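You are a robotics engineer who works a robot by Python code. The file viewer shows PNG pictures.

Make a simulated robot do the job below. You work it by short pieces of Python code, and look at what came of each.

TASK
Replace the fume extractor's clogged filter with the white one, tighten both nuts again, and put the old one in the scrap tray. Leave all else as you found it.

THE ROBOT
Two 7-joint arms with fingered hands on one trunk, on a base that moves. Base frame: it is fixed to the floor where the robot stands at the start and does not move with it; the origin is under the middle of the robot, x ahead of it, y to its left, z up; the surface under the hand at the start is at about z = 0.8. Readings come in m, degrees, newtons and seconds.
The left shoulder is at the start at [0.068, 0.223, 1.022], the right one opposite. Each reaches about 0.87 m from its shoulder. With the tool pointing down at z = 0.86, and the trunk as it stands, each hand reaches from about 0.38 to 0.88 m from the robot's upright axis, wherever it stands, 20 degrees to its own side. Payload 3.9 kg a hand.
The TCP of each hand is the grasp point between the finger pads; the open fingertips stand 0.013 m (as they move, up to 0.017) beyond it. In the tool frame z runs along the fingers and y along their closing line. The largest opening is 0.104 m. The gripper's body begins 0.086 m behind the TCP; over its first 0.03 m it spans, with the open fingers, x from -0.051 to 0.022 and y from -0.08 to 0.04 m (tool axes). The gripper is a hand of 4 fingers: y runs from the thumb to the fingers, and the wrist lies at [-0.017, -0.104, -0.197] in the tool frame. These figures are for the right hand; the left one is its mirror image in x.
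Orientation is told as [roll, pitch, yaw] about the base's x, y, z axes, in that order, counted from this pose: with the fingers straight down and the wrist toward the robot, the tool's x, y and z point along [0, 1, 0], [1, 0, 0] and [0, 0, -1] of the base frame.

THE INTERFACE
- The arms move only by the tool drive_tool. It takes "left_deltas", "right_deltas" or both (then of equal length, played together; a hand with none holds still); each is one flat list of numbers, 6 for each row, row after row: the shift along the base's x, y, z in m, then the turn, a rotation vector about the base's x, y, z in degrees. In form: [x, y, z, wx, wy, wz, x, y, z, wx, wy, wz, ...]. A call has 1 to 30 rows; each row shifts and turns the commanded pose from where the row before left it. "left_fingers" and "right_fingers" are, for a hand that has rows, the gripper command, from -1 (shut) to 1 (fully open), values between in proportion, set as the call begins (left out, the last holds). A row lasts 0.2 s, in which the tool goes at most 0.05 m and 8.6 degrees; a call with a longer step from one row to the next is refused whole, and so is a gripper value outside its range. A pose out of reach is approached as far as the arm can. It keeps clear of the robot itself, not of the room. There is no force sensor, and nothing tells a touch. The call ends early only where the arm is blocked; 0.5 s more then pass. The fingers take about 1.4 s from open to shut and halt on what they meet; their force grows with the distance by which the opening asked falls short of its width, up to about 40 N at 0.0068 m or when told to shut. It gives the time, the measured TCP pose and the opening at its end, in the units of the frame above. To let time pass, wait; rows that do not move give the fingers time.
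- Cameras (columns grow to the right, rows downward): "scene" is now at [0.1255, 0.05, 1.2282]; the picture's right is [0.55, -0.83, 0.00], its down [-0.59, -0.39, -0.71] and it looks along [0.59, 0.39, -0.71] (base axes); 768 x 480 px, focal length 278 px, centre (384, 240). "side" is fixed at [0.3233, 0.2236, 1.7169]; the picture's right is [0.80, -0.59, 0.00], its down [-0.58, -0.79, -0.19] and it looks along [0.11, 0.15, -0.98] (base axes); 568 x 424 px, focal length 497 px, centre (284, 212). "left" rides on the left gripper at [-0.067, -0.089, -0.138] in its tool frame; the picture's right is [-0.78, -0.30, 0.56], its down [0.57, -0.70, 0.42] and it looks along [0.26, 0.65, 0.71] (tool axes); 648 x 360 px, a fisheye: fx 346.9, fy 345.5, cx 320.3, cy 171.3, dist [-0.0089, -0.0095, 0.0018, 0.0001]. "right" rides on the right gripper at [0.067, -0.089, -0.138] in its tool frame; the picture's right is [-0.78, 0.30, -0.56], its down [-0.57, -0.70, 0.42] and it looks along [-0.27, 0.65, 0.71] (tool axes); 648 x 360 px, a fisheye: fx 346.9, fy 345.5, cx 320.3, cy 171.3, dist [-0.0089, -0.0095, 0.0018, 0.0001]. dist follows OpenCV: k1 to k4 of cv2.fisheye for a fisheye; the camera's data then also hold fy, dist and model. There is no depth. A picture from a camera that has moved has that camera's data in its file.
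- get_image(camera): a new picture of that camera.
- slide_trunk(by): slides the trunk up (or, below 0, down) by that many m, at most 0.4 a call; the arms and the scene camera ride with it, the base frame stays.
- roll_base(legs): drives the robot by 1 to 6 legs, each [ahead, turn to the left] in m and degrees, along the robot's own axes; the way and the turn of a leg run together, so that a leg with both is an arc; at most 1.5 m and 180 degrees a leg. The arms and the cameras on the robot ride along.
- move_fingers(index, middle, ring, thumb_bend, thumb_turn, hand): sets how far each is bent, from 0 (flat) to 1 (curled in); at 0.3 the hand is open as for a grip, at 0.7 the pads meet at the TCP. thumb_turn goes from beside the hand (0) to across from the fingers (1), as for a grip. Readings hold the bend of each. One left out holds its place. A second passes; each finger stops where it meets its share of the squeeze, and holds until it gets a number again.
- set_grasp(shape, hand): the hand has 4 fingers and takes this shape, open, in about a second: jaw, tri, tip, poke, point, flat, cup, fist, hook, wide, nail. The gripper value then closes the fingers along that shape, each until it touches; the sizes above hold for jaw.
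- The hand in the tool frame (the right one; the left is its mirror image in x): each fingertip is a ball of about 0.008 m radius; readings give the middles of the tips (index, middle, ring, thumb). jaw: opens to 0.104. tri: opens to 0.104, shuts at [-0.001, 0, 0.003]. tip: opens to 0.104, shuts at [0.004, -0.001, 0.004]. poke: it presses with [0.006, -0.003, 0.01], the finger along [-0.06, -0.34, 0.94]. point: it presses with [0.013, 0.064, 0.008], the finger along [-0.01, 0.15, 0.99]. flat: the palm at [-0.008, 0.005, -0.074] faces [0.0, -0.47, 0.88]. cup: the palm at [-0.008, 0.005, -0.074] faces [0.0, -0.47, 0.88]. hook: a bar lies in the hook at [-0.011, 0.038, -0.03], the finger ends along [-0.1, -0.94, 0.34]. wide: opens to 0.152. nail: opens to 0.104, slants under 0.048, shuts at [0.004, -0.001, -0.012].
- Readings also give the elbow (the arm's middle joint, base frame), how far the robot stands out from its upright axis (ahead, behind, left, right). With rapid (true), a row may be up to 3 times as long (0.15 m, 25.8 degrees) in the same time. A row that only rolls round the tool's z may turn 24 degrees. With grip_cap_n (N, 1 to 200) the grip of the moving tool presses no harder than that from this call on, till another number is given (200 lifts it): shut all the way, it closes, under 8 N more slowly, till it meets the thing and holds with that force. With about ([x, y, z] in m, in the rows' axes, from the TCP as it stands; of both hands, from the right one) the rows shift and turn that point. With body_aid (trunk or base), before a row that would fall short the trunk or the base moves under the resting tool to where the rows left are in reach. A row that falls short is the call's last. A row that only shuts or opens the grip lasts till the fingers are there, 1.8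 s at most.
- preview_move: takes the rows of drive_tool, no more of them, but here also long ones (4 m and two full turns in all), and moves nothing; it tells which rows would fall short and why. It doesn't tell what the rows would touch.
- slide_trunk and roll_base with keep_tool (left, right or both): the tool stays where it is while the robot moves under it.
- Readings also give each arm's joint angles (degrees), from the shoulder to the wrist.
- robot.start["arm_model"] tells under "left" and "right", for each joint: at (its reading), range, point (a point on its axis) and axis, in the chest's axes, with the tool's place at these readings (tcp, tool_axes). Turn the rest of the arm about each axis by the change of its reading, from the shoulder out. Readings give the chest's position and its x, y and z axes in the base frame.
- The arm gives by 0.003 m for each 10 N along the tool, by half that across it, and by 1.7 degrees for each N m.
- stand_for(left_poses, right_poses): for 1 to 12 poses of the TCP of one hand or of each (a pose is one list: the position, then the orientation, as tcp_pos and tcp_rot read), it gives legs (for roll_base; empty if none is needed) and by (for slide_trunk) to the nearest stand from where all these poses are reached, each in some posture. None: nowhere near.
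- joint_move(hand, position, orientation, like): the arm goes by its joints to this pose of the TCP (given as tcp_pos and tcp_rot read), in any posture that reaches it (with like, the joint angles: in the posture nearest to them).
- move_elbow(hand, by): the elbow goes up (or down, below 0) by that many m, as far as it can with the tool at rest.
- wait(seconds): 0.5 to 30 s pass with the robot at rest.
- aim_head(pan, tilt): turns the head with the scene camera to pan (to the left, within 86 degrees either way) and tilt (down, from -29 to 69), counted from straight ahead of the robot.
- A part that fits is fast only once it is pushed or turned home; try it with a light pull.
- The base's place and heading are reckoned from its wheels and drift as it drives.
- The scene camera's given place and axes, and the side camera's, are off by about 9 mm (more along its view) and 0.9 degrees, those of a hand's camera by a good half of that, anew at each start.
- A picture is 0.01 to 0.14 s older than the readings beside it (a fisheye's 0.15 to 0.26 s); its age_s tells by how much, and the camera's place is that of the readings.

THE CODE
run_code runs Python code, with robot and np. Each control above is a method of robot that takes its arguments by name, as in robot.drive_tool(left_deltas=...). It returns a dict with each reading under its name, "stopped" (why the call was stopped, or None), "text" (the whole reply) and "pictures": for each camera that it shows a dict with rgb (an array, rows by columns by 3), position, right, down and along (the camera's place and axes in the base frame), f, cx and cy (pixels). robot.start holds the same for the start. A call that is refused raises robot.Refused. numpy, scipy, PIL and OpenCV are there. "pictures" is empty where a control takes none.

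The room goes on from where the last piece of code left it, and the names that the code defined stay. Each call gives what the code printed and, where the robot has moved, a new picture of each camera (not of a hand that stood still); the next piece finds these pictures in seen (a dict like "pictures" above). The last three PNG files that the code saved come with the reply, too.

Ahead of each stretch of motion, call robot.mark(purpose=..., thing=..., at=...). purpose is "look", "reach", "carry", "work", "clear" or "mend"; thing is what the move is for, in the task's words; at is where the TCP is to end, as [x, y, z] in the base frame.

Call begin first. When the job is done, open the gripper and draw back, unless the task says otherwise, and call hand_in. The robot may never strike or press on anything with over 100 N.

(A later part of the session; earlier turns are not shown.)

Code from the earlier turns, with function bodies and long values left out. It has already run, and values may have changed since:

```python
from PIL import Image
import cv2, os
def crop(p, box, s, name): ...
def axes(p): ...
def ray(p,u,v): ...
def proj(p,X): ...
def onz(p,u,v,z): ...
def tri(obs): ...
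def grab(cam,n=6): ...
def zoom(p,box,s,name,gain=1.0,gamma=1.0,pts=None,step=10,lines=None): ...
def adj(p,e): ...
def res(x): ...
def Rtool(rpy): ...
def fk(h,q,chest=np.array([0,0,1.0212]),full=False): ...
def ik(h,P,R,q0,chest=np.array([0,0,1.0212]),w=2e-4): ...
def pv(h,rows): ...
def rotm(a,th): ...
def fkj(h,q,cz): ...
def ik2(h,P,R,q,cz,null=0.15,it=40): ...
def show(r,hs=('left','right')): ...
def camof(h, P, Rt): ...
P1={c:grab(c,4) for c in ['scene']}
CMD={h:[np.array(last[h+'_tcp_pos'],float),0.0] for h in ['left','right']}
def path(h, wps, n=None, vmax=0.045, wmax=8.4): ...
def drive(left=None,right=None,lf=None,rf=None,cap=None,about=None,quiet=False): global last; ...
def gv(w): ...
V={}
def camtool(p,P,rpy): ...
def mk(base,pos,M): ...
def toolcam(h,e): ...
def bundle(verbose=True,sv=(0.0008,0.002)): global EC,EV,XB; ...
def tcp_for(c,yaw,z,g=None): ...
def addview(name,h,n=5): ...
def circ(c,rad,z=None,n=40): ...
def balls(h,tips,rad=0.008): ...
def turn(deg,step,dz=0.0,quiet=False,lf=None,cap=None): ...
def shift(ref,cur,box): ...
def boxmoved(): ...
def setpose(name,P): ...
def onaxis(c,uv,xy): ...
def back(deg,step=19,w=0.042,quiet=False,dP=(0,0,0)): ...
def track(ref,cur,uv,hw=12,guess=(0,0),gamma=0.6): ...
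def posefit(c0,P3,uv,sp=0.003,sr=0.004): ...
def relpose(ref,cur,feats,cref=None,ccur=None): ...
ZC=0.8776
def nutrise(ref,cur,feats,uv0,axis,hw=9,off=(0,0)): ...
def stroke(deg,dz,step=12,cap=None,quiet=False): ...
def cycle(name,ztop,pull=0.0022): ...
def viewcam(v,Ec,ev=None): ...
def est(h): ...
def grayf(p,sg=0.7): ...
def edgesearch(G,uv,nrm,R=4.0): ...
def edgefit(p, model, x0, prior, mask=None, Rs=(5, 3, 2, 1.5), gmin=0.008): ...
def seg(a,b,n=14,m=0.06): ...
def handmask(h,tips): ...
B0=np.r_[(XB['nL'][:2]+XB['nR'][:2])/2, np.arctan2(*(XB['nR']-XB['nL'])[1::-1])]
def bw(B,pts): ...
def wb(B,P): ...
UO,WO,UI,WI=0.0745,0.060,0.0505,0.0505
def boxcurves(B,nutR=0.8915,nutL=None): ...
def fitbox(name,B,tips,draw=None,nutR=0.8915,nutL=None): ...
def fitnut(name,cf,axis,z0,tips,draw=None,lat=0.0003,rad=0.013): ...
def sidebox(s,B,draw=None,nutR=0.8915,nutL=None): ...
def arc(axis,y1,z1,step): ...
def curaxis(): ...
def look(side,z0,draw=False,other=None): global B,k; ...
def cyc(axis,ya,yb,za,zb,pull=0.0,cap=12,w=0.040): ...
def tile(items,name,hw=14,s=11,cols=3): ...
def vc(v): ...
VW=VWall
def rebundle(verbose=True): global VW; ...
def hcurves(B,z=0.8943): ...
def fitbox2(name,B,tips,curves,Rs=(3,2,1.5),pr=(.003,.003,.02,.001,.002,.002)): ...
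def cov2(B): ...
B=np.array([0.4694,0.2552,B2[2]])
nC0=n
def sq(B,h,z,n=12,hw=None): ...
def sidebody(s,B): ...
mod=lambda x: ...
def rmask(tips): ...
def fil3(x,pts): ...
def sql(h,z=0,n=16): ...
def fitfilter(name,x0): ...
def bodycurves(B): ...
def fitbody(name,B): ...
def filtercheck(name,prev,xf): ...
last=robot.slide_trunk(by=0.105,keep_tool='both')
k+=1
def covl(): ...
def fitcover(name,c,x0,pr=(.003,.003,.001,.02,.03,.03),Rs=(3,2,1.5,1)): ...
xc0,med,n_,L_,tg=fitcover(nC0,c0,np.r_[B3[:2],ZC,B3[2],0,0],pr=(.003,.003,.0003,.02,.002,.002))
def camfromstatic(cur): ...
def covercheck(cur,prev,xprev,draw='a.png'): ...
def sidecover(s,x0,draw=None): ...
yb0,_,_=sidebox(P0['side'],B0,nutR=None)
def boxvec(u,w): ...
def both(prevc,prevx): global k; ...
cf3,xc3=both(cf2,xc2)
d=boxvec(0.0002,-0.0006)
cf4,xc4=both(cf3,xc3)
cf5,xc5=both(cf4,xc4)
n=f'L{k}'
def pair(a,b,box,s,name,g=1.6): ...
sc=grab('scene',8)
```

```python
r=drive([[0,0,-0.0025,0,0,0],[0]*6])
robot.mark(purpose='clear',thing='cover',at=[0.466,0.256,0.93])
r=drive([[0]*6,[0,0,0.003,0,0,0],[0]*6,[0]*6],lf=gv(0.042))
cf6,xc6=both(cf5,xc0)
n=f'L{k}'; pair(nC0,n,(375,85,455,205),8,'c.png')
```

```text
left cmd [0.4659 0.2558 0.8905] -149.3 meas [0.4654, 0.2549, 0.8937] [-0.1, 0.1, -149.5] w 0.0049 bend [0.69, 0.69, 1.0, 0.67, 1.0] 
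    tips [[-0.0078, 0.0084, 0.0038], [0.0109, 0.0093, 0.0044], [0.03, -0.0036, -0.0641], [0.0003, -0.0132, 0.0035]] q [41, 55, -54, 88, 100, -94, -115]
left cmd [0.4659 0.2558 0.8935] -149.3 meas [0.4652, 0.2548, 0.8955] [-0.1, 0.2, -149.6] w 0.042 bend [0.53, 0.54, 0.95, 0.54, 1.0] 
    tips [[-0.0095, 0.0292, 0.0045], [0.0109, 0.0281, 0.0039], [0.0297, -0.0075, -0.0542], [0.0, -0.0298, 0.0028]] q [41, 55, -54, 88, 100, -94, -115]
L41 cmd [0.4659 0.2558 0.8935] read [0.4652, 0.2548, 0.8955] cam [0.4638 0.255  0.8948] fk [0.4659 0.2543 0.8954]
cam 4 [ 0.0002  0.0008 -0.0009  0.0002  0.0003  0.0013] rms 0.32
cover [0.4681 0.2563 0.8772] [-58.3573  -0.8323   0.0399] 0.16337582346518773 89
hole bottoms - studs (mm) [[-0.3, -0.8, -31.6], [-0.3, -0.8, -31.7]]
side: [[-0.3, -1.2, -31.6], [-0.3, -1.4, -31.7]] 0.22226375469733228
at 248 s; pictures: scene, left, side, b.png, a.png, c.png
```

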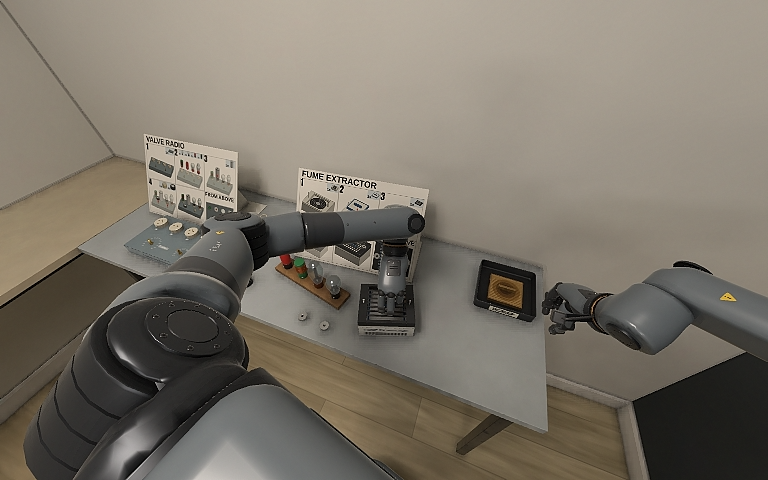

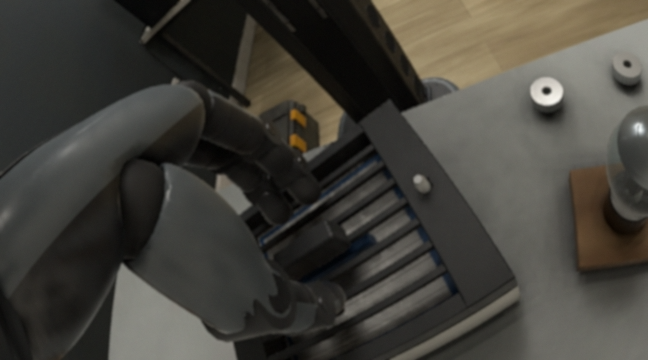

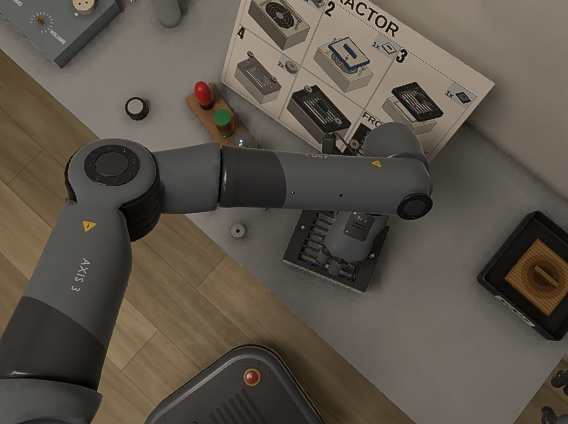

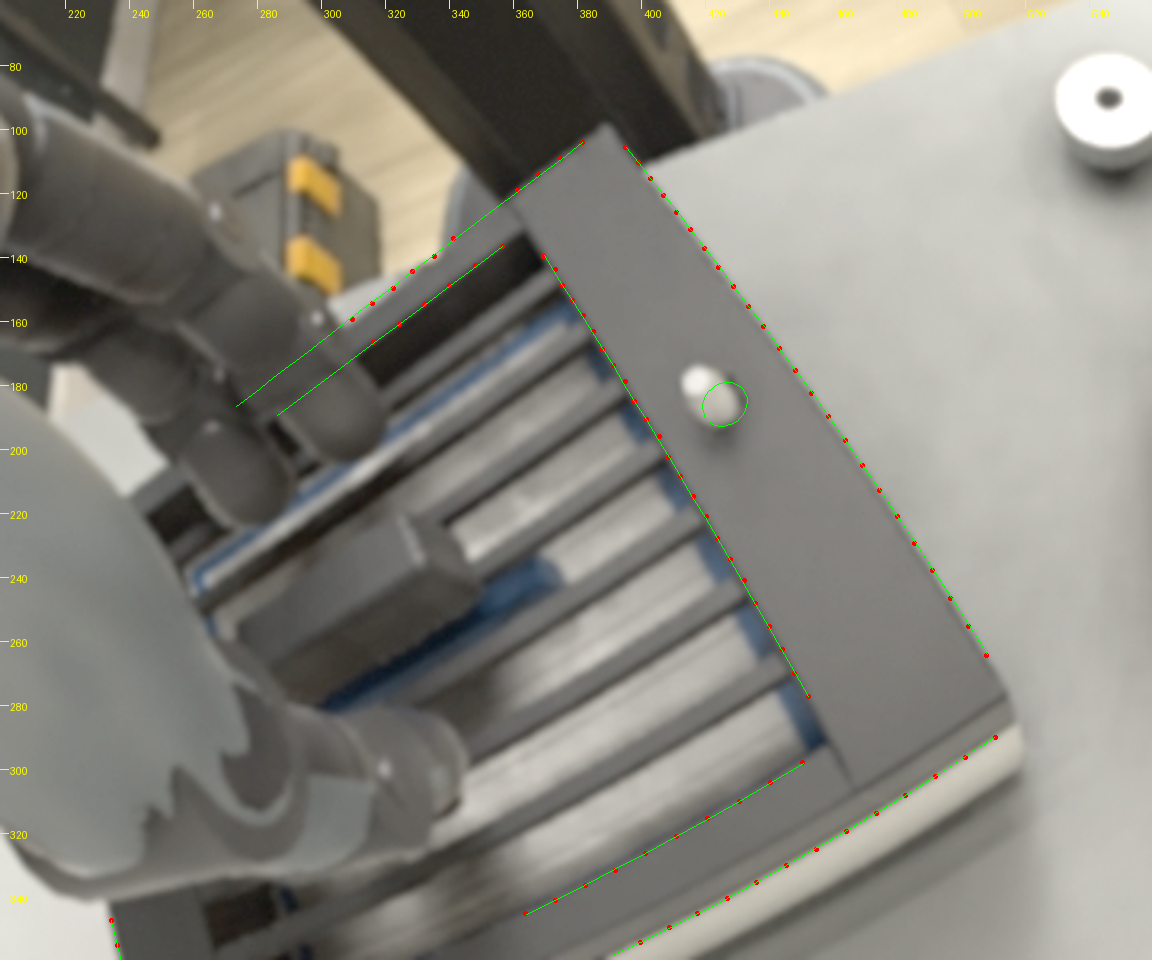

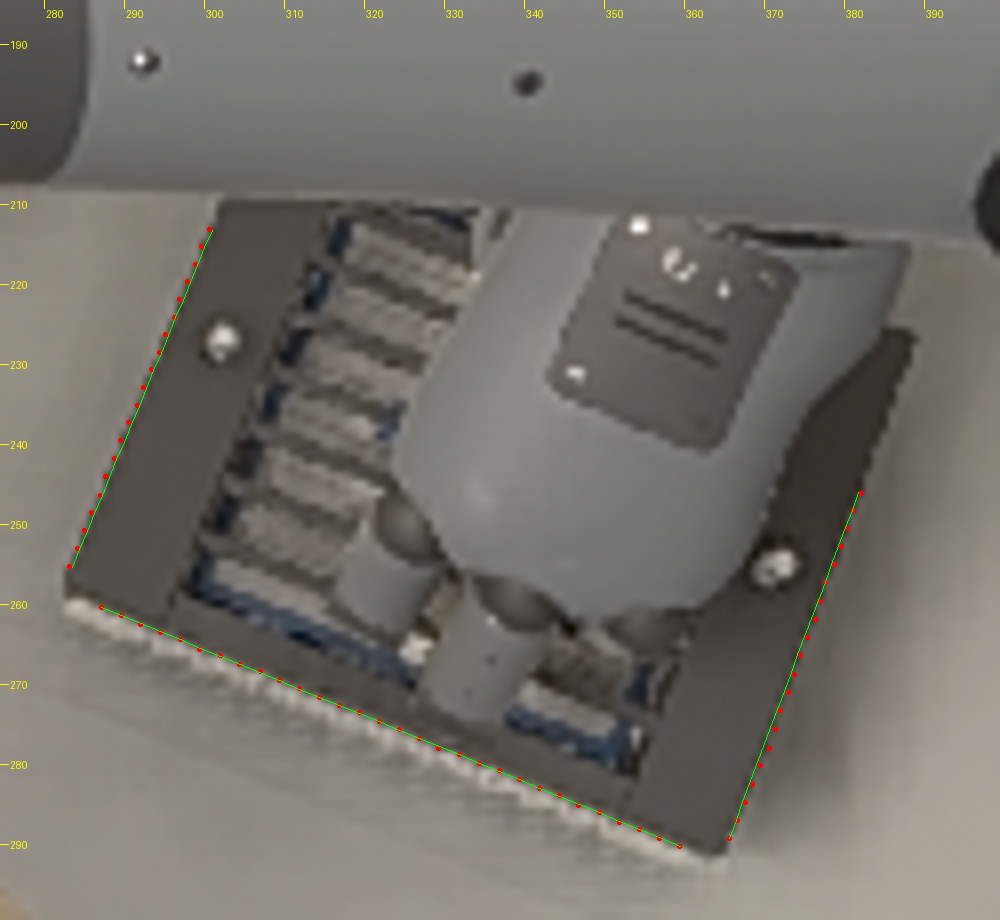

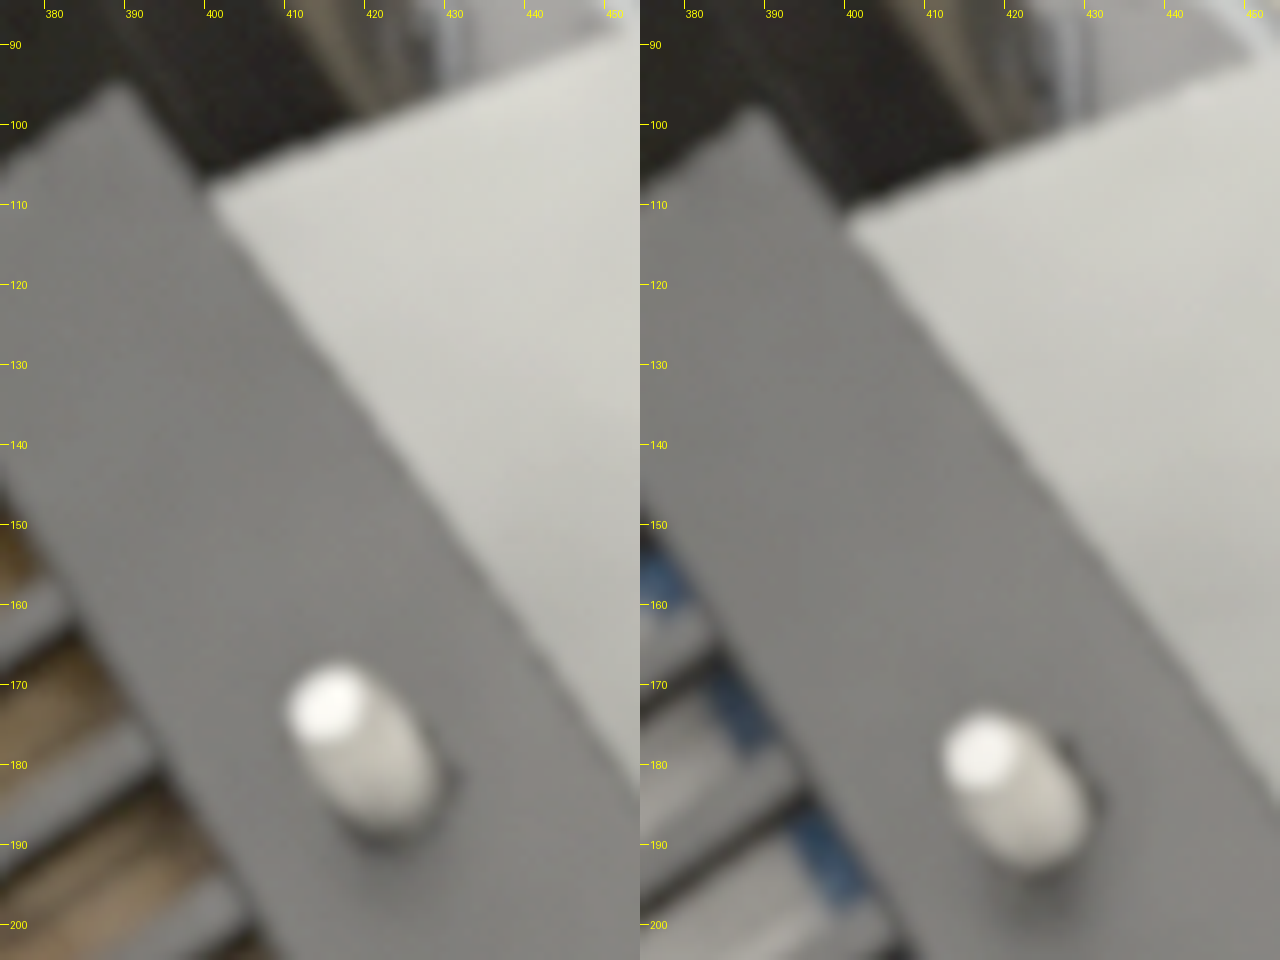

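```python
CMD['left'][0]=est('left')
NB=np.array([0.3434,0.3831,0.8125]); GC=np.array([0.0004,0.0014,0])
T=tcp_for(NB,-120,0.828)
robot.mark(purpose='reach',thing='right nut',at=[T[0],T[1],0.8145])
P=CMD['left'][0]
rows=path('left',[(P+[0,0,0.022],CMD['left'][1],0.011),((0.44,0.28,0.94),-144,0.03),((0.352,0.365,0.925),-126,0.04),(T+[0,0,0.06],-120,0.03),(T+[0,0,0.015],-120,0.025),(T,-120,0.015)])
r=drive(np.r_[rows,np.zeros((1,6))])
def nutlook(z,draw='a.png'):
    global k
    k+=1; n=f'L{k}'; addview(n,'left',6); setpose(n,est('left')); c=viewcam(n,EC)
    x,md,nn=fitnut(n,c,curaxis(),z,last['left_fingertips'],draw=draw,lat=0.004); uv=proj(c,x); P=onz(c,*uv,z)
    print('nut px',uv,'at',P,'in tool',Rtool(last['left_tcp_rot']).T@(P-VW[n][2][0]),md,nn); return P,n,uv
Pn,n,uv=nutlook(0.8125)
```

```text
left cmd [0.3438 0.3845 0.828 ] -120.0 meas [0.3452, 0.3832, 0.8279] [0.2, -0.2, -120.4] w 0.042 bend [0.53, 0.54, 0.95, 0.54, 1.0] 
    tips [[-0.0095, 0.0292, 0.0045], [0.0109, 0.0281, 0.0039], [0.0297, -0.0075, -0.0542], [0.0, -0.0298, 0.0028]] q [14, 77, -47, 96, 111, -71, -116]
L42 cmd [0.3438 0.3845 0.828 ] read [0.3452, 0.3832, 0.8279] cam [0.3439 0.383  0.8276] fk [0.3437 0.3841 0.8283]
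nut px [321.6916 246.6786] at [0.3424 0.3834 0.8125] in tool [-0.0017  0.0009  0.0154] 0.38301276231497505 62
at 251 s; pictures: scene, left, side, a.png
```

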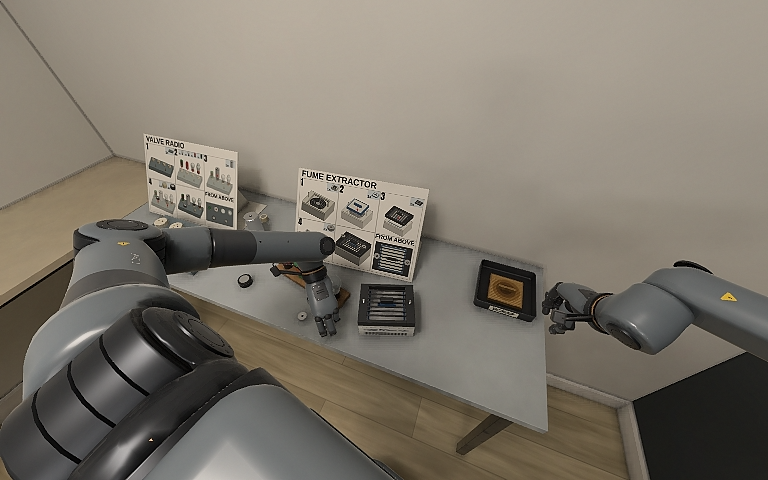

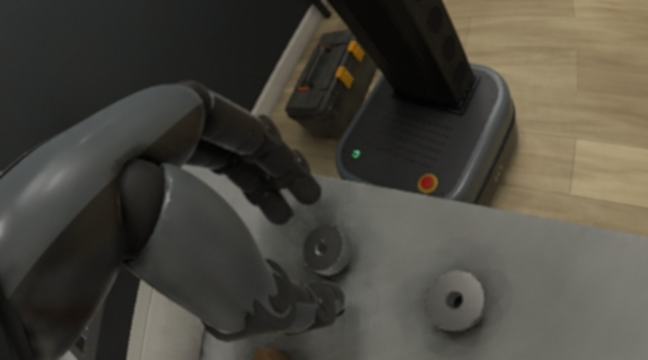

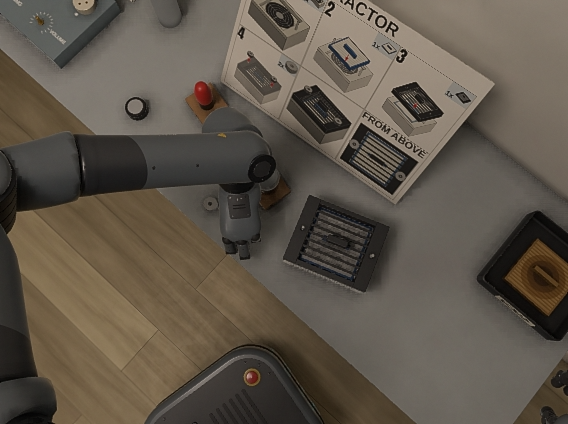

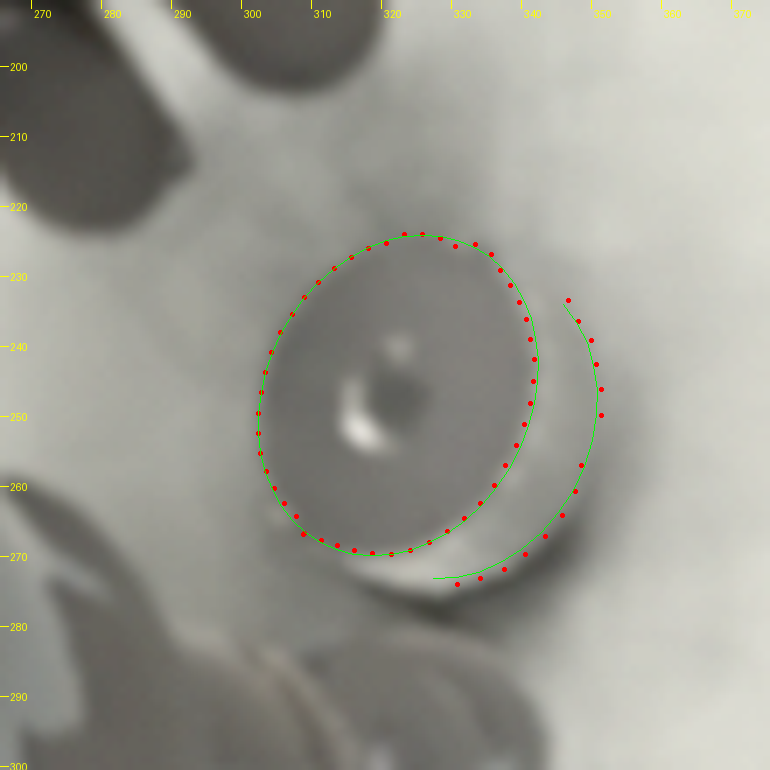

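```python
def grabnut(Pn,n):
    rel=Rtool(last['left_tcp_rot']).T@(Pn-VW[n][2][0]); d=Rtool([0,0,CMD['left'][1]])@(rel-[0.0008,0.0014,0.0016])
    drive([[d[0]*.6,d[1]*.6,d[2]*.5,0,0,0],[d[0]*.4,d[1]*.4,d[2]*.3,0,0,0],[0,0,d[2]*.2,0,0,0],[0]*6],lf=gv(0.037))
    P1_,n1,uv1=nutlook(0.8125,'b.png')
    drive(np.zeros((3,6)),lf=-1,cap=12)
    return nutlook(0.8125)
Pg,ng,uvg=grabnut(Pn,n)
```

```text
left cmd [0.3418 0.3862 0.8142] -120.0 meas [0.3423, 0.3865, 0.8136] [0.2, -0.1, -120.4] w 0.036 bend [0.55, 0.56, 0.95, 0.56, 1.0] 
    tips [[-0.0091, 0.0268, 0.0039], [0.0112, 0.0254, 0.0038], [0.0297, -0.0075, -0.0542], [-0.0001, -0.0273, 0.0032]] q [14, 75, -48, 94, 110, -70, -117]
L43 cmd [0.3418 0.3862 0.8142] read [0.3423, 0.3865, 0.8136] cam [0.3413 0.3859 0.8133] fk [0.341  0.3872 0.814 ]
nut px [296.6594 240.1324] at [0.3426 0.3823 0.8125] in tool [0.003  0.0031 0.0011] 0.4880977241464481 50
left cmd [0.3418 0.3862 0.8142] -120.0 meas [0.3422, 0.3865, 0.8138] [0.1, -0.1, -120.3] w 0.0139 bend [0.65, 0.65, 1.0, 0.63, 1.0] 
    tips [[-0.0087, 0.0138, 0.0034], [0.0111, 0.0143, 0.004], [0.0301, -0.0063, -0.0624], [0.0, -0.0199, 0.0031]] q [14, 75, -48, 94, 110, -70, -117]
L44 cmd [0.3418 0.3862 0.8142] read [0.3422, 0.3865, 0.8138] cam [0.3412 0.3861 0.8134] fk [0.341  0.3872 0.814 ]
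nut px [299.6133 238.1759] at [0.3409 0.3833 0.8125] in tool [0.0012 0.0032 0.0012] 0.3823026481316983 17
at 254 s; pictures: scene, left, side, b.png, a.png
```

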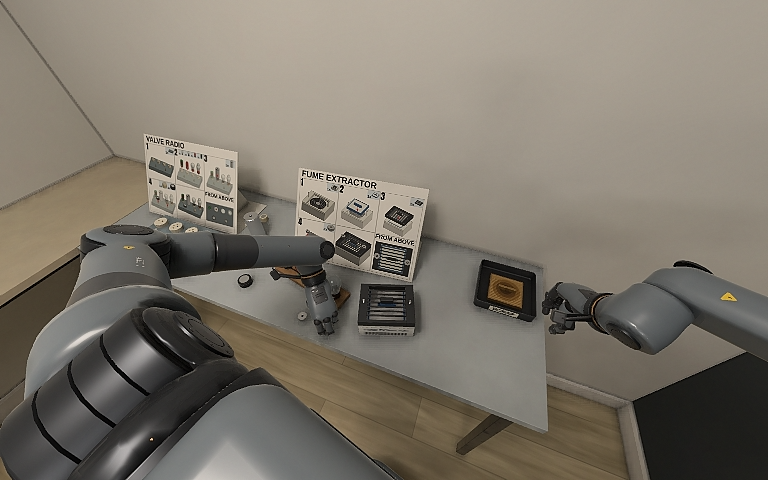

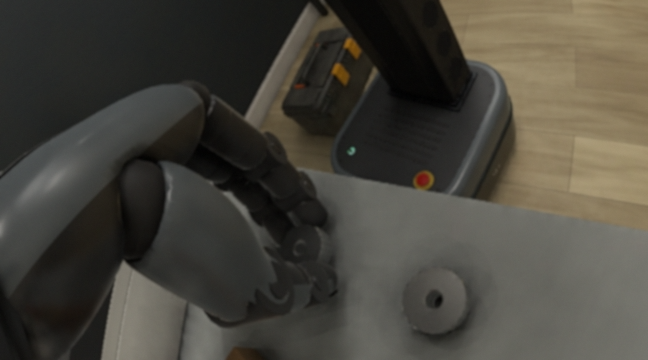

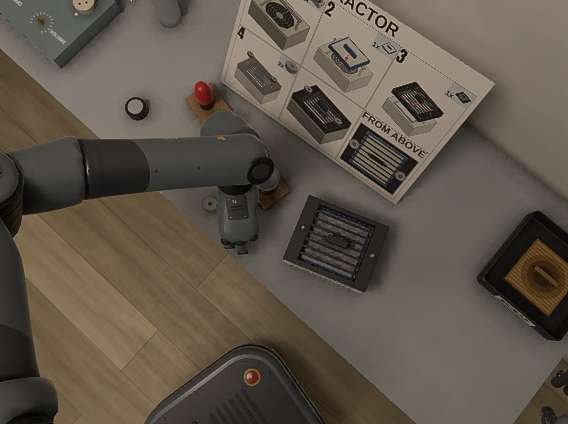

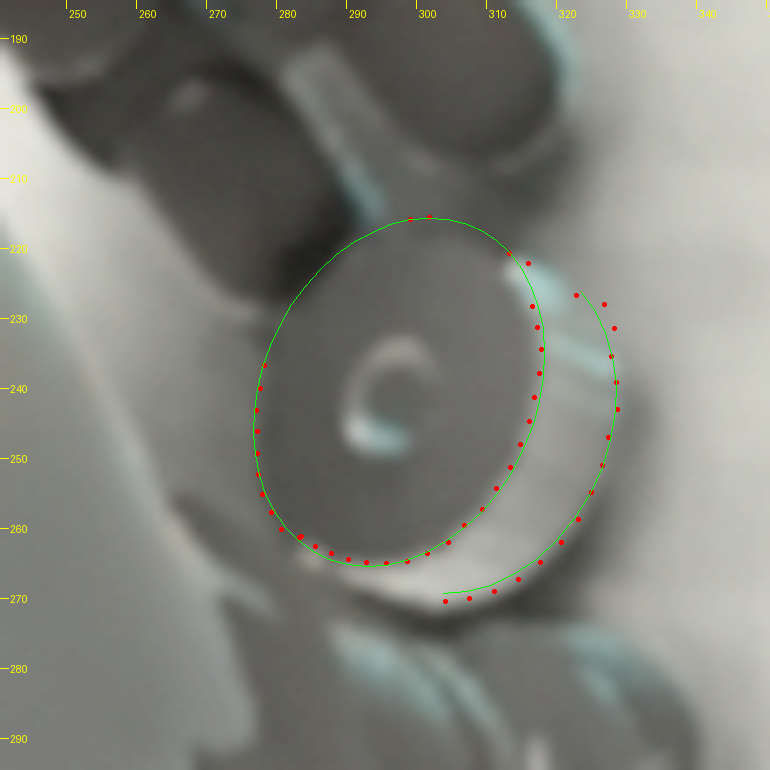

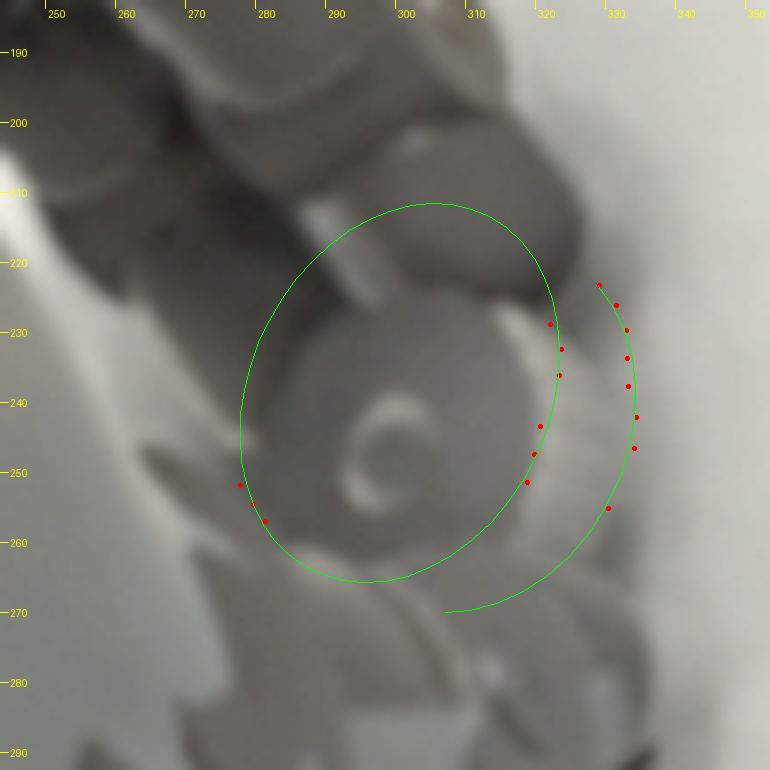

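```python
def boxnow(nutR=None,nutL=None):
    s=grab('side',6); Bq,med,nn=sidebox(s,B,None,nutR=nutR,nutL=nutL); return B0+Bq-yb0
B=boxnow(); print(B,np.degrees(B[2]),bw(B,[(-.063,0,0),(.063,0,0)]))
SR=bw(B,(0.063,0,0.8886))[0]
T=tcp_for(SR,60,0.932,np.array([0.0,-0.001,0]))
robot.mark(purpose='carry',thing='right nut',at=[T[0],T[1],0.896])
P=CMD['left'][0]
rows=path('left',[(P+[0,0,0.008],-120,0.004),(P+[0,0,0.09],-112,0.028),((0.40,0.30,0.945),-40),(T+[0,0,0.012],52),(T,60)])
print(len(rows)); r=drive(rows); last=robot.wait(seconds=0.5)
k+=1; n=f'L{k}'; addview(n,'left',8); setpose(n,est('left')); c=viewcam(n,EC)
zoom(V[n],(260,200,390,310),8,'a.png',2.2,0.8,step=5,lines=[proj(c,circ(SR,0.003,z)) for z in (ZC,0.8886)])
```

```text
[ 0.4677  0.2549 -1.0193] -58.39965092700978 [[0.4346 0.3085 0.    ]
 [0.5007 0.2012 0.    ]]
26
left cmd [0.5012 0.2021 0.932 ] 60.0 meas [0.5019, 0.2019, 0.9293] [-0.1, -0.2, 60.0] w 0.0144 bend [0.66, 0.64, 1.0, 0.62, 1.0] 
    tips [[-0.0087, 0.0124, 0.0038], [0.0109, 0.0147, 0.0046], [0.0299, -0.0034, -0.0652], [0.0005, -0.0197, 0.0032]] q [16, 30, -44, 109, -4, -108, 104]
L45 cmd [0.5012 0.2021 0.932 ] read [0.502, 0.2021, 0.9295] cam [0.5018 0.2009 0.93  ] fk [0.5012 0.2017 0.9303]
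at 260 s; pictures: scene, left, side, a.png
```

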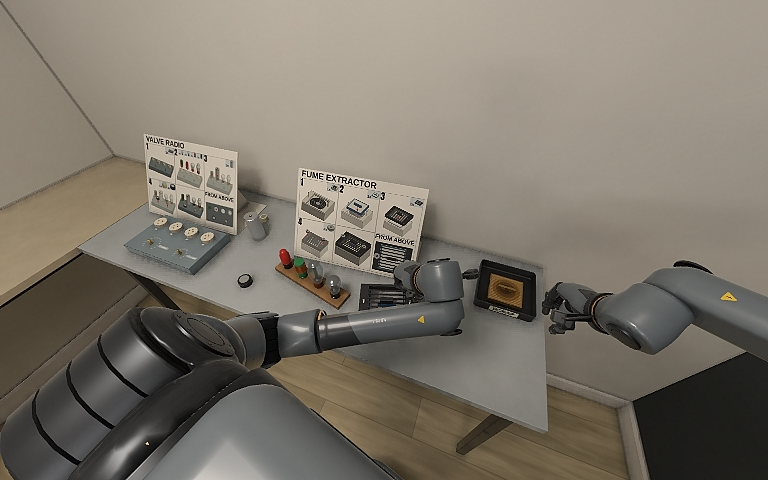

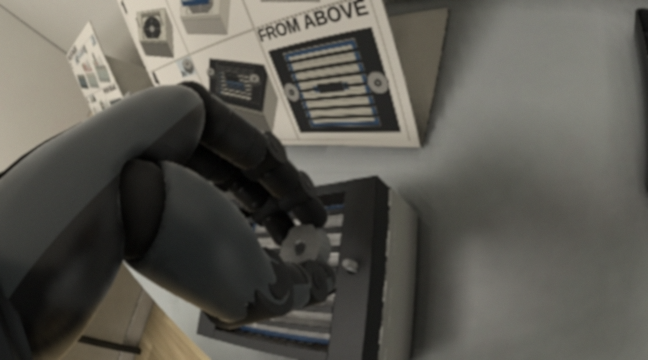

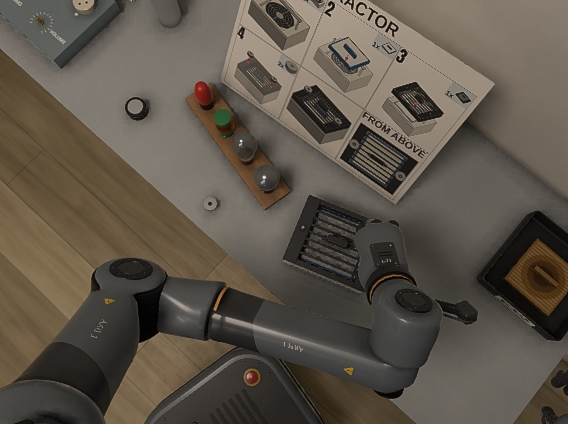

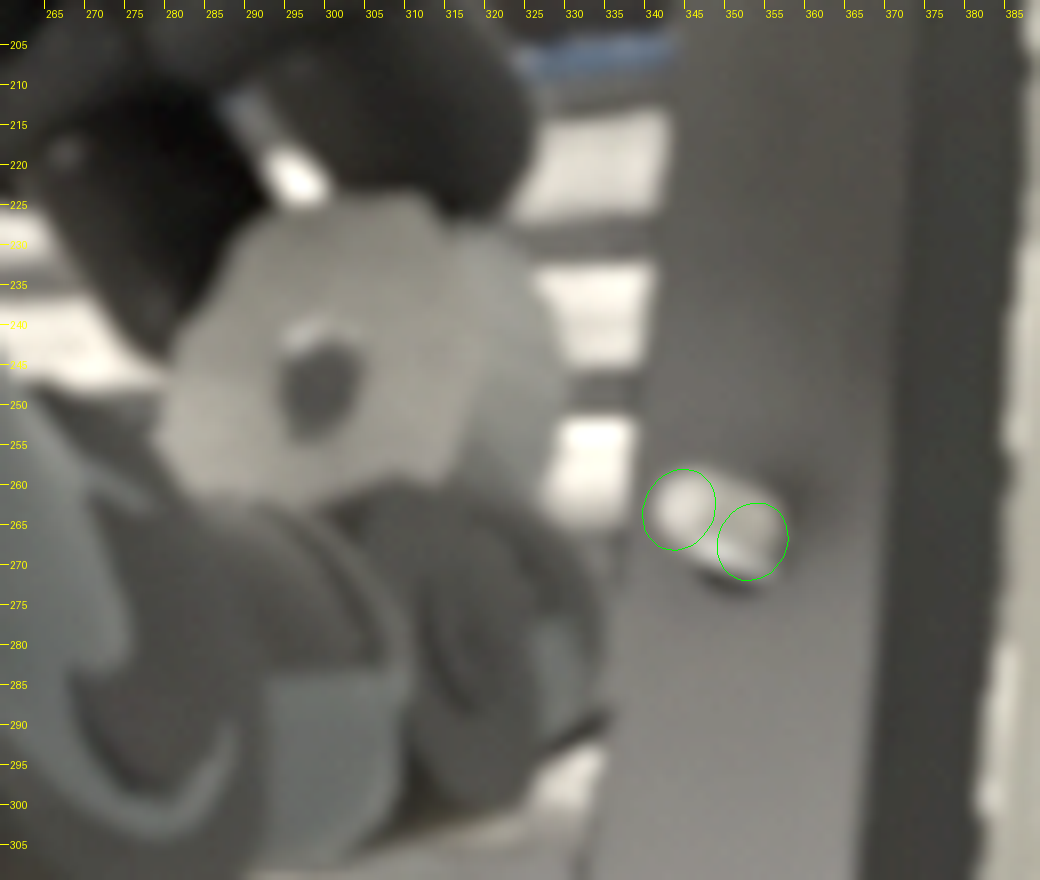

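```python
tc=toolcam('left',EC['left'])
def circum(t):
    a,b,c_=[np.array(t[i][:2]) for i in (0,1,3)]
    return np.linalg.solve(2*np.array([b-a,c_-a]),[b@b-a@a,c_@c_-a@a])
print('tips',circum(last['left_fingertips']))
for z in (0,0.0012,0.0025): print(z,onz(tc,299.4,247,z))
def nutinhand(name,uv0,z=0.0012,draw='a.png'):
    M=handmask('left',last['left_fingertips']); M[225:262,279:335]=False
    for b in balls('left',[last['left_fingertips'][i] for i in (0,1)],0.0088)+balls('left',[last['left_fingertips'][3]],0.0105):
        m=np.zeros((360,648),np.uint8); cv2.fillPoly(m,[b.round().astype(np.int32)],1); M|=m>0
    def mod(x):
        a=np.linspace(0,2*np.pi,60); top=np.c_[x[0]+0.0127*np.cos(a),x[1]+0.0127*np.sin(a),np.full(60,z)]
        d=tc['position'][:2]-x[:2]; a=np.arctan2(d[1],d[0])+np.linspace(-1.2,1.2,20)
        return [proj(tc,top),proj(tc,np.c_[x[0]+0.0127*np.cos(a),x[1]+0.0127*np.sin(a),np.full(20,z+0.0095)]),proj(tc,circ((x[0],x[1],z),0.0035,n=16))]
    x,med,n_,tg=edgefit(V[name],mod,onz(tc,*uv0,z)[:2],np.array([.002,.002]),M,Rs=(2,1.5,1.2),gmin=0.004)
    zoom(V[name],(260,200,390,310),8,draw,2.2,0.8,step=5,lines=mod(x),pts=tg); print('in hand',x,proj(tc,[*x,z]),med,n_); return np.r_[x,z]
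G=nutinhand(n,(299.4,247))
```

```text
tips [ 0.0029 -0.0016]
0 [ 0.0021 -0.0019  0.    ]
0.0012 [ 0.0027 -0.0011  0.0012]
0.0025 [ 0.0035 -0.0003  0.0025]
in hand [ 0.0034 -0.0011] [298.3937 247.5481] 0.34575907639291636 30
at 260 s; pictures: a.png
```

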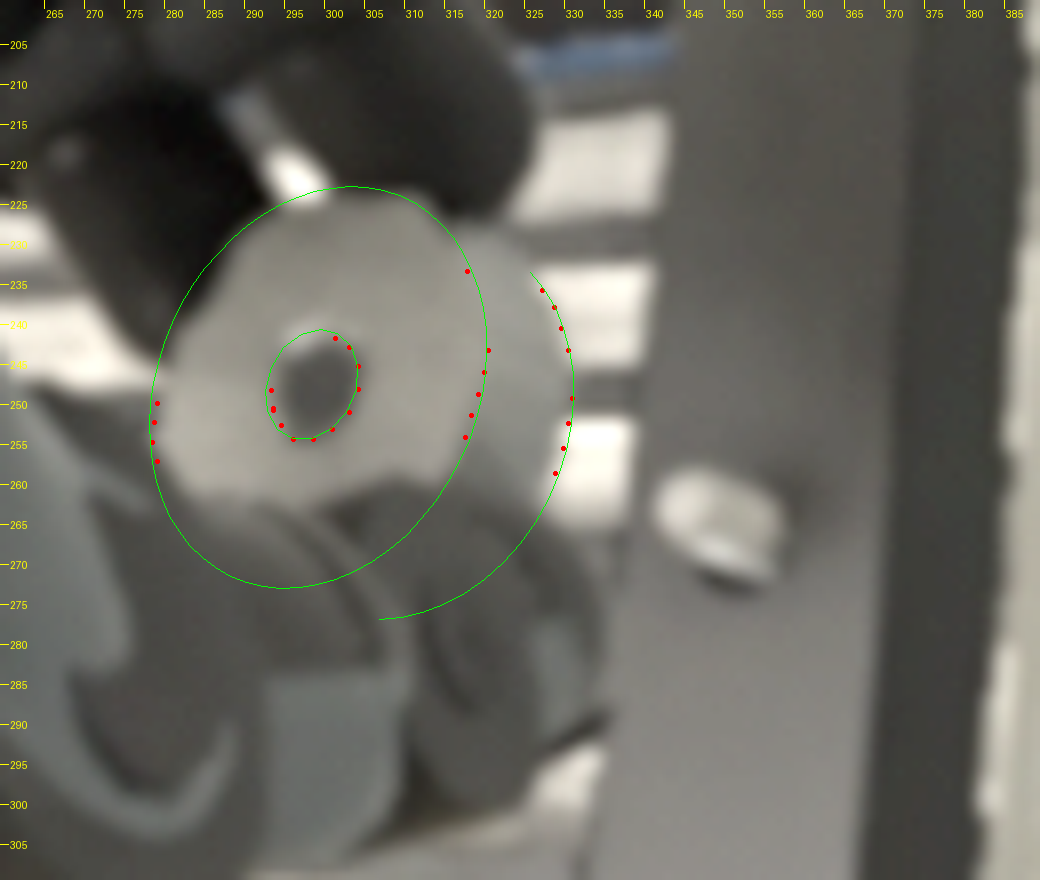

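```python
G=np.array([0.0031,-0.0013,0.0012])
def cov3(B):
    return [bw(B,l) for l in [seg((UO,-WO,ZC),(UO,WO,ZC),24),seg((UO,-WO,0.8573),(UO,WO,0.8573),24),seg((0.0,WO,ZC),(UO,WO,ZC),12),seg((-0.05,-WO,ZC),(UO,-WO,ZC),16),seg((0.0518,-0.05,ZC),(0.0518,0.05,ZC),16)]]
def nutmask(tips):
    M=handmask('left',tips).astype(np.uint8); cv2.circle(M,(304,243),32,1,-1); return M>0
def fitcov(name,curves,B,draw=None,Rs=(3,2,1.5,1)):
    c0=viewcam(name,EC); M=nutmask(last['left_fingertips'])
    cam=lambda x:adj(c0,np.r_[0,0,x[3],x[4],x[5],0]); mod=lambda x:[proj(cam(x),l) for l in curves(x[:3])]
    x,med,n_,tg=edgefit(V[name],mod,np.r_[B,0,0,0],np.array([.003,.003,.02,.0005,.001,.001]),M,Rs=Rs)
    if draw: zoom(V[name],(190,120,440,360),4.2,draw,2.0,0.7,lines=mod(x),pts=tg,step=20)
    return x[:3],cam(x),med,n_
Bq,cf,med,n_=fitcov(n,cov3,B,'b.png'); print(Bq,med,n_,bw(Bq,(0.063,0,0)),'stud by pixels',onz(cf,345.2,263.2,0.8886),onz(cf,353.6,267,ZC))
S_off=wb(Bq,(onz(cf,345.2,263.2,0.8886)+onz(cf,353.6,267,ZC))/2)[0]; print('stud in cover frame',S_off)
Pe=VW[n][2][0]; Rt=Rtool(last['left_tcp_rot']); S=bw(Bq,S_off)[0]
d=S-(Pe+Rt@G); d[2]=0.9062-Pe[2]; print(d)
r=drive([[d[0]*.6,d[1]*.6,d[2]*.45,0,0,0],[d[0]*.4,d[1]*.4,d[2]*.35,0,0,0],[0,0,d[2]*.2,0,0,0],[0]*6,[0]*6])
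def nutvsstud(curves,S_off,G):
    global k,Bq
    k+=1; n=f'L{k}'; addview(n,'left',8); setpose(n,est('left'))
    Bq,cf,med,n_=fitcov(n,curves,Bq,'b.png'); Gn=nutinhand(n,proj(tc,G),G[2])
    Rt=axes(cf)@axes(tc).T; Pe=cf['position']-Rt@tc['position']; S=bw(Bq,S_off)[0]; e=Pe+Rt@G-S
    print('fit',med,n_,'TCP',Pe,'nut - stud (mm)',(e[:2]*1000).round(1),'nut top z',(Pe+Rt@G)[2].round(4)); return e,Gn
e,Gn=nutvsstud(cov3,S_off,G)
```

```text
[ 0.4669  0.2557 -1.0142] 0.17585917844753418 74 [[0.5002 0.2022 0.    ]] stud by pixels [0.5008 0.2013 0.8886] [0.5007 0.2018 0.8776]
stud in cover frame [0.0638 0.0002 0.8831]
[ 0.0024 -0.0004 -0.0237]
left cmd [0.5036 0.2016 0.9083] 60.0 meas [0.505, 0.2021, 0.908] [-0.2, -0.3, 59.9] w 0.0144 bend [0.66, 0.64, 1.0, 0.62, 1.0] 
    tips [[-0.0087, 0.0124, 0.0038], [0.0109, 0.0147, 0.0046], [0.0299, -0.0034, -0.0652], [0.0005, -0.0197, 0.0032]] q [15, 30, -45, 106, -4, -105, 105]
L46 cmd [0.5036 0.2016 0.9083] read [0.505, 0.2021, 0.908] cam [0.5025 0.2004 0.9075] fk [0.5033 0.2019 0.9078]
in hand [ 0.003  -0.0011] [298.9023 247.2191] 0.3766970396602681 33
fit 0.1884128430583592 60 TCP [0.5036 0.2015 0.9089] nut - stud (mm) [-0.5  0.1] nut top z 0.9076
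at 262 s; pictures: scene, left, side, b.png, a.png
```

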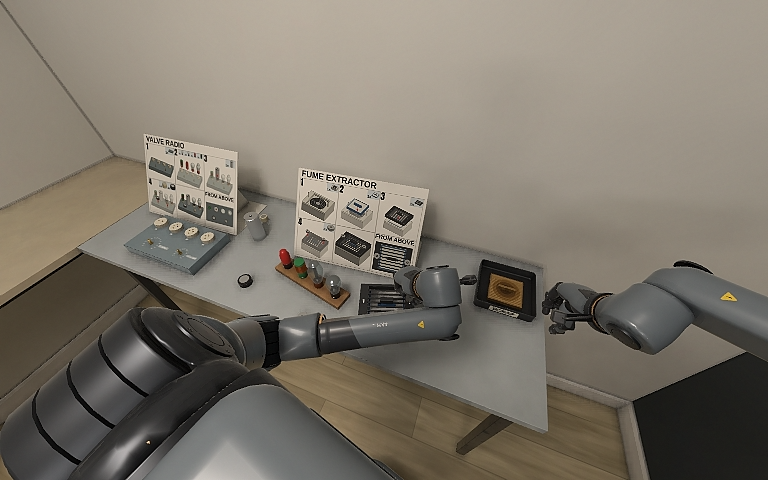

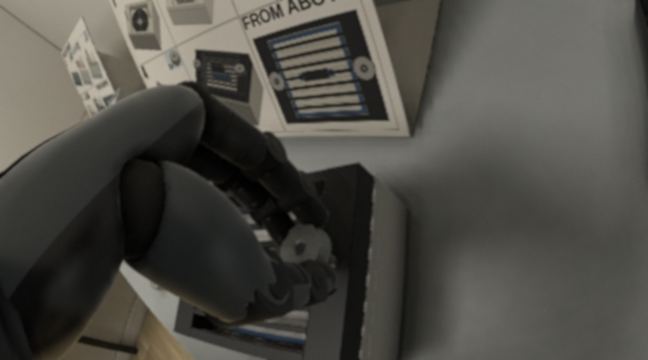

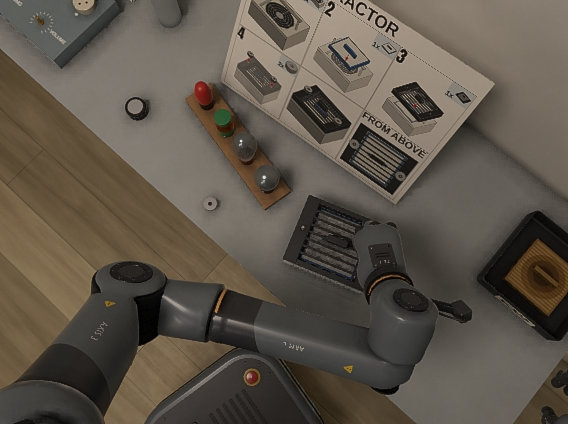

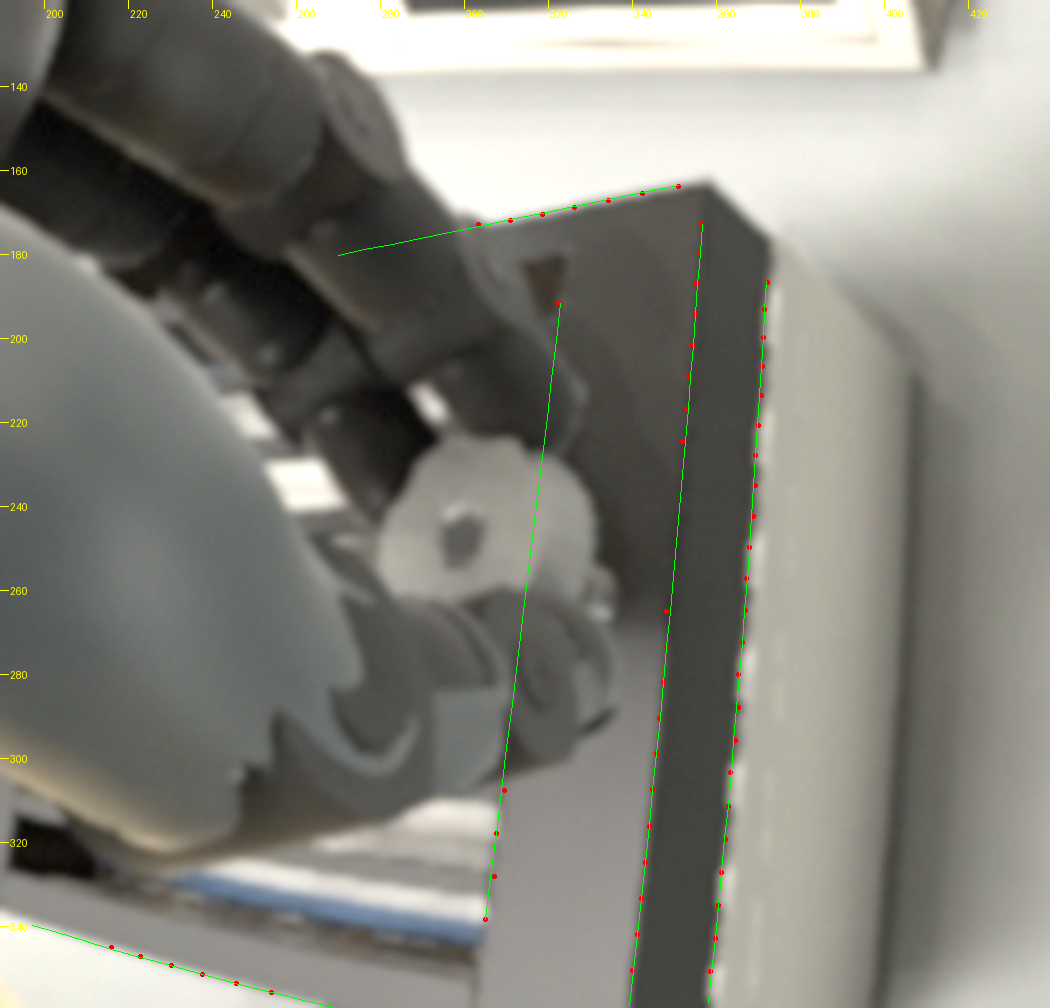

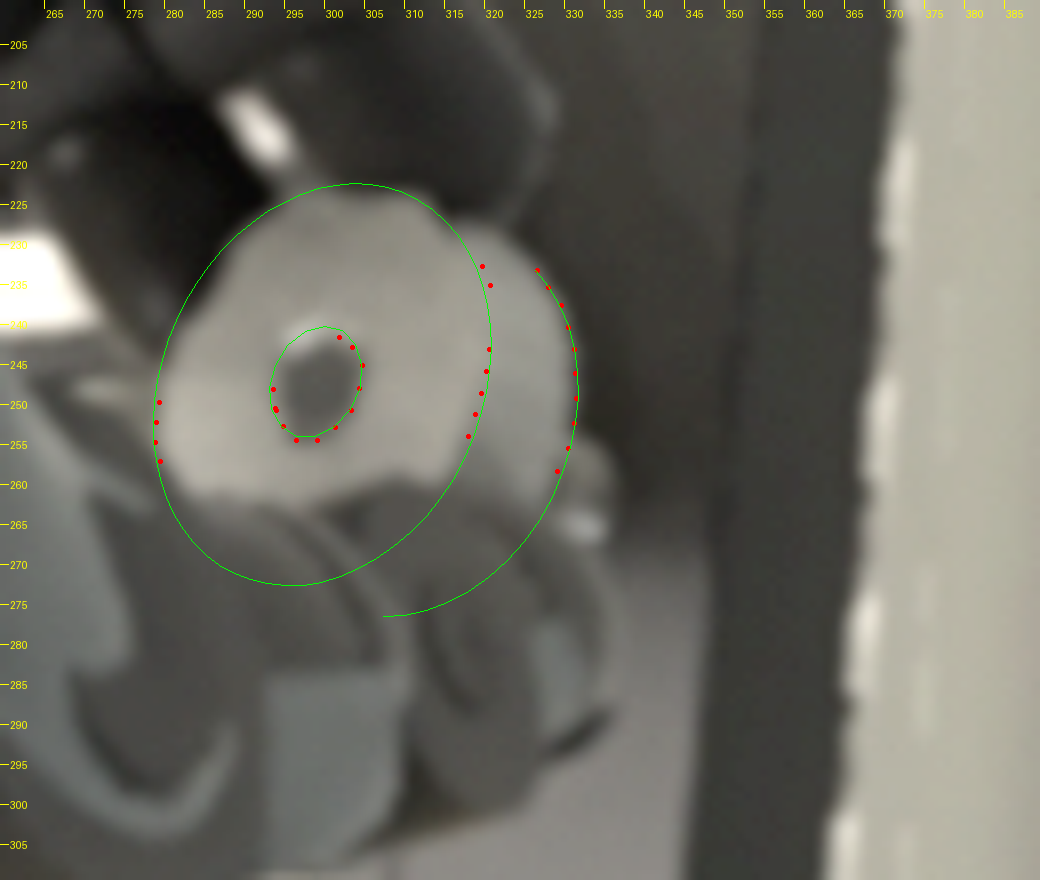

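```python
r=drive([[0.0004,-0.0001,-0.002,0,0,0],[0,0,-0.002,0,0,0],[0,0,-0.0015,0,0,0],[0,0,-0.0015,0,0,0],[0,0,-0.0015,0,0,0],[0]*6,[0]*6])
e,Gn=nutvsstud(cov3,S_off,G)
```

```text
left cmd [0.504  0.2015 0.8998] 60.0 meas [0.5042, 0.2016, 0.899] [-0.2, -0.3, 59.9] w 0.0146 bend [0.66, 0.65, 1.0, 0.62, 1.0] 
    tips [[-0.0087, 0.0124, 0.0038], [0.0108, 0.0141, 0.0034], [0.0299, -0.0034, -0.0652], [-0.0008, -0.0186, 0.0031]] q [15, 29, -45, 104, -5, -104, 105]
L47 cmd [0.504  0.2015 0.8998] read [0.5042, 0.2016, 0.899] cam [0.5045 0.2018 0.899 ] fk [0.5038 0.2026 0.8993]
in hand [ 0.0029 -0.0013] [299.334 247.465] 0.20879442149094274 37
fit 0.22879672948904356 54 TCP [0.5042 0.202  0.9006] nut - stud (mm) [0.5 0.7] nut top z 0.8994
at 263 s; pictures: scene, left, side, b.png, a.png
```

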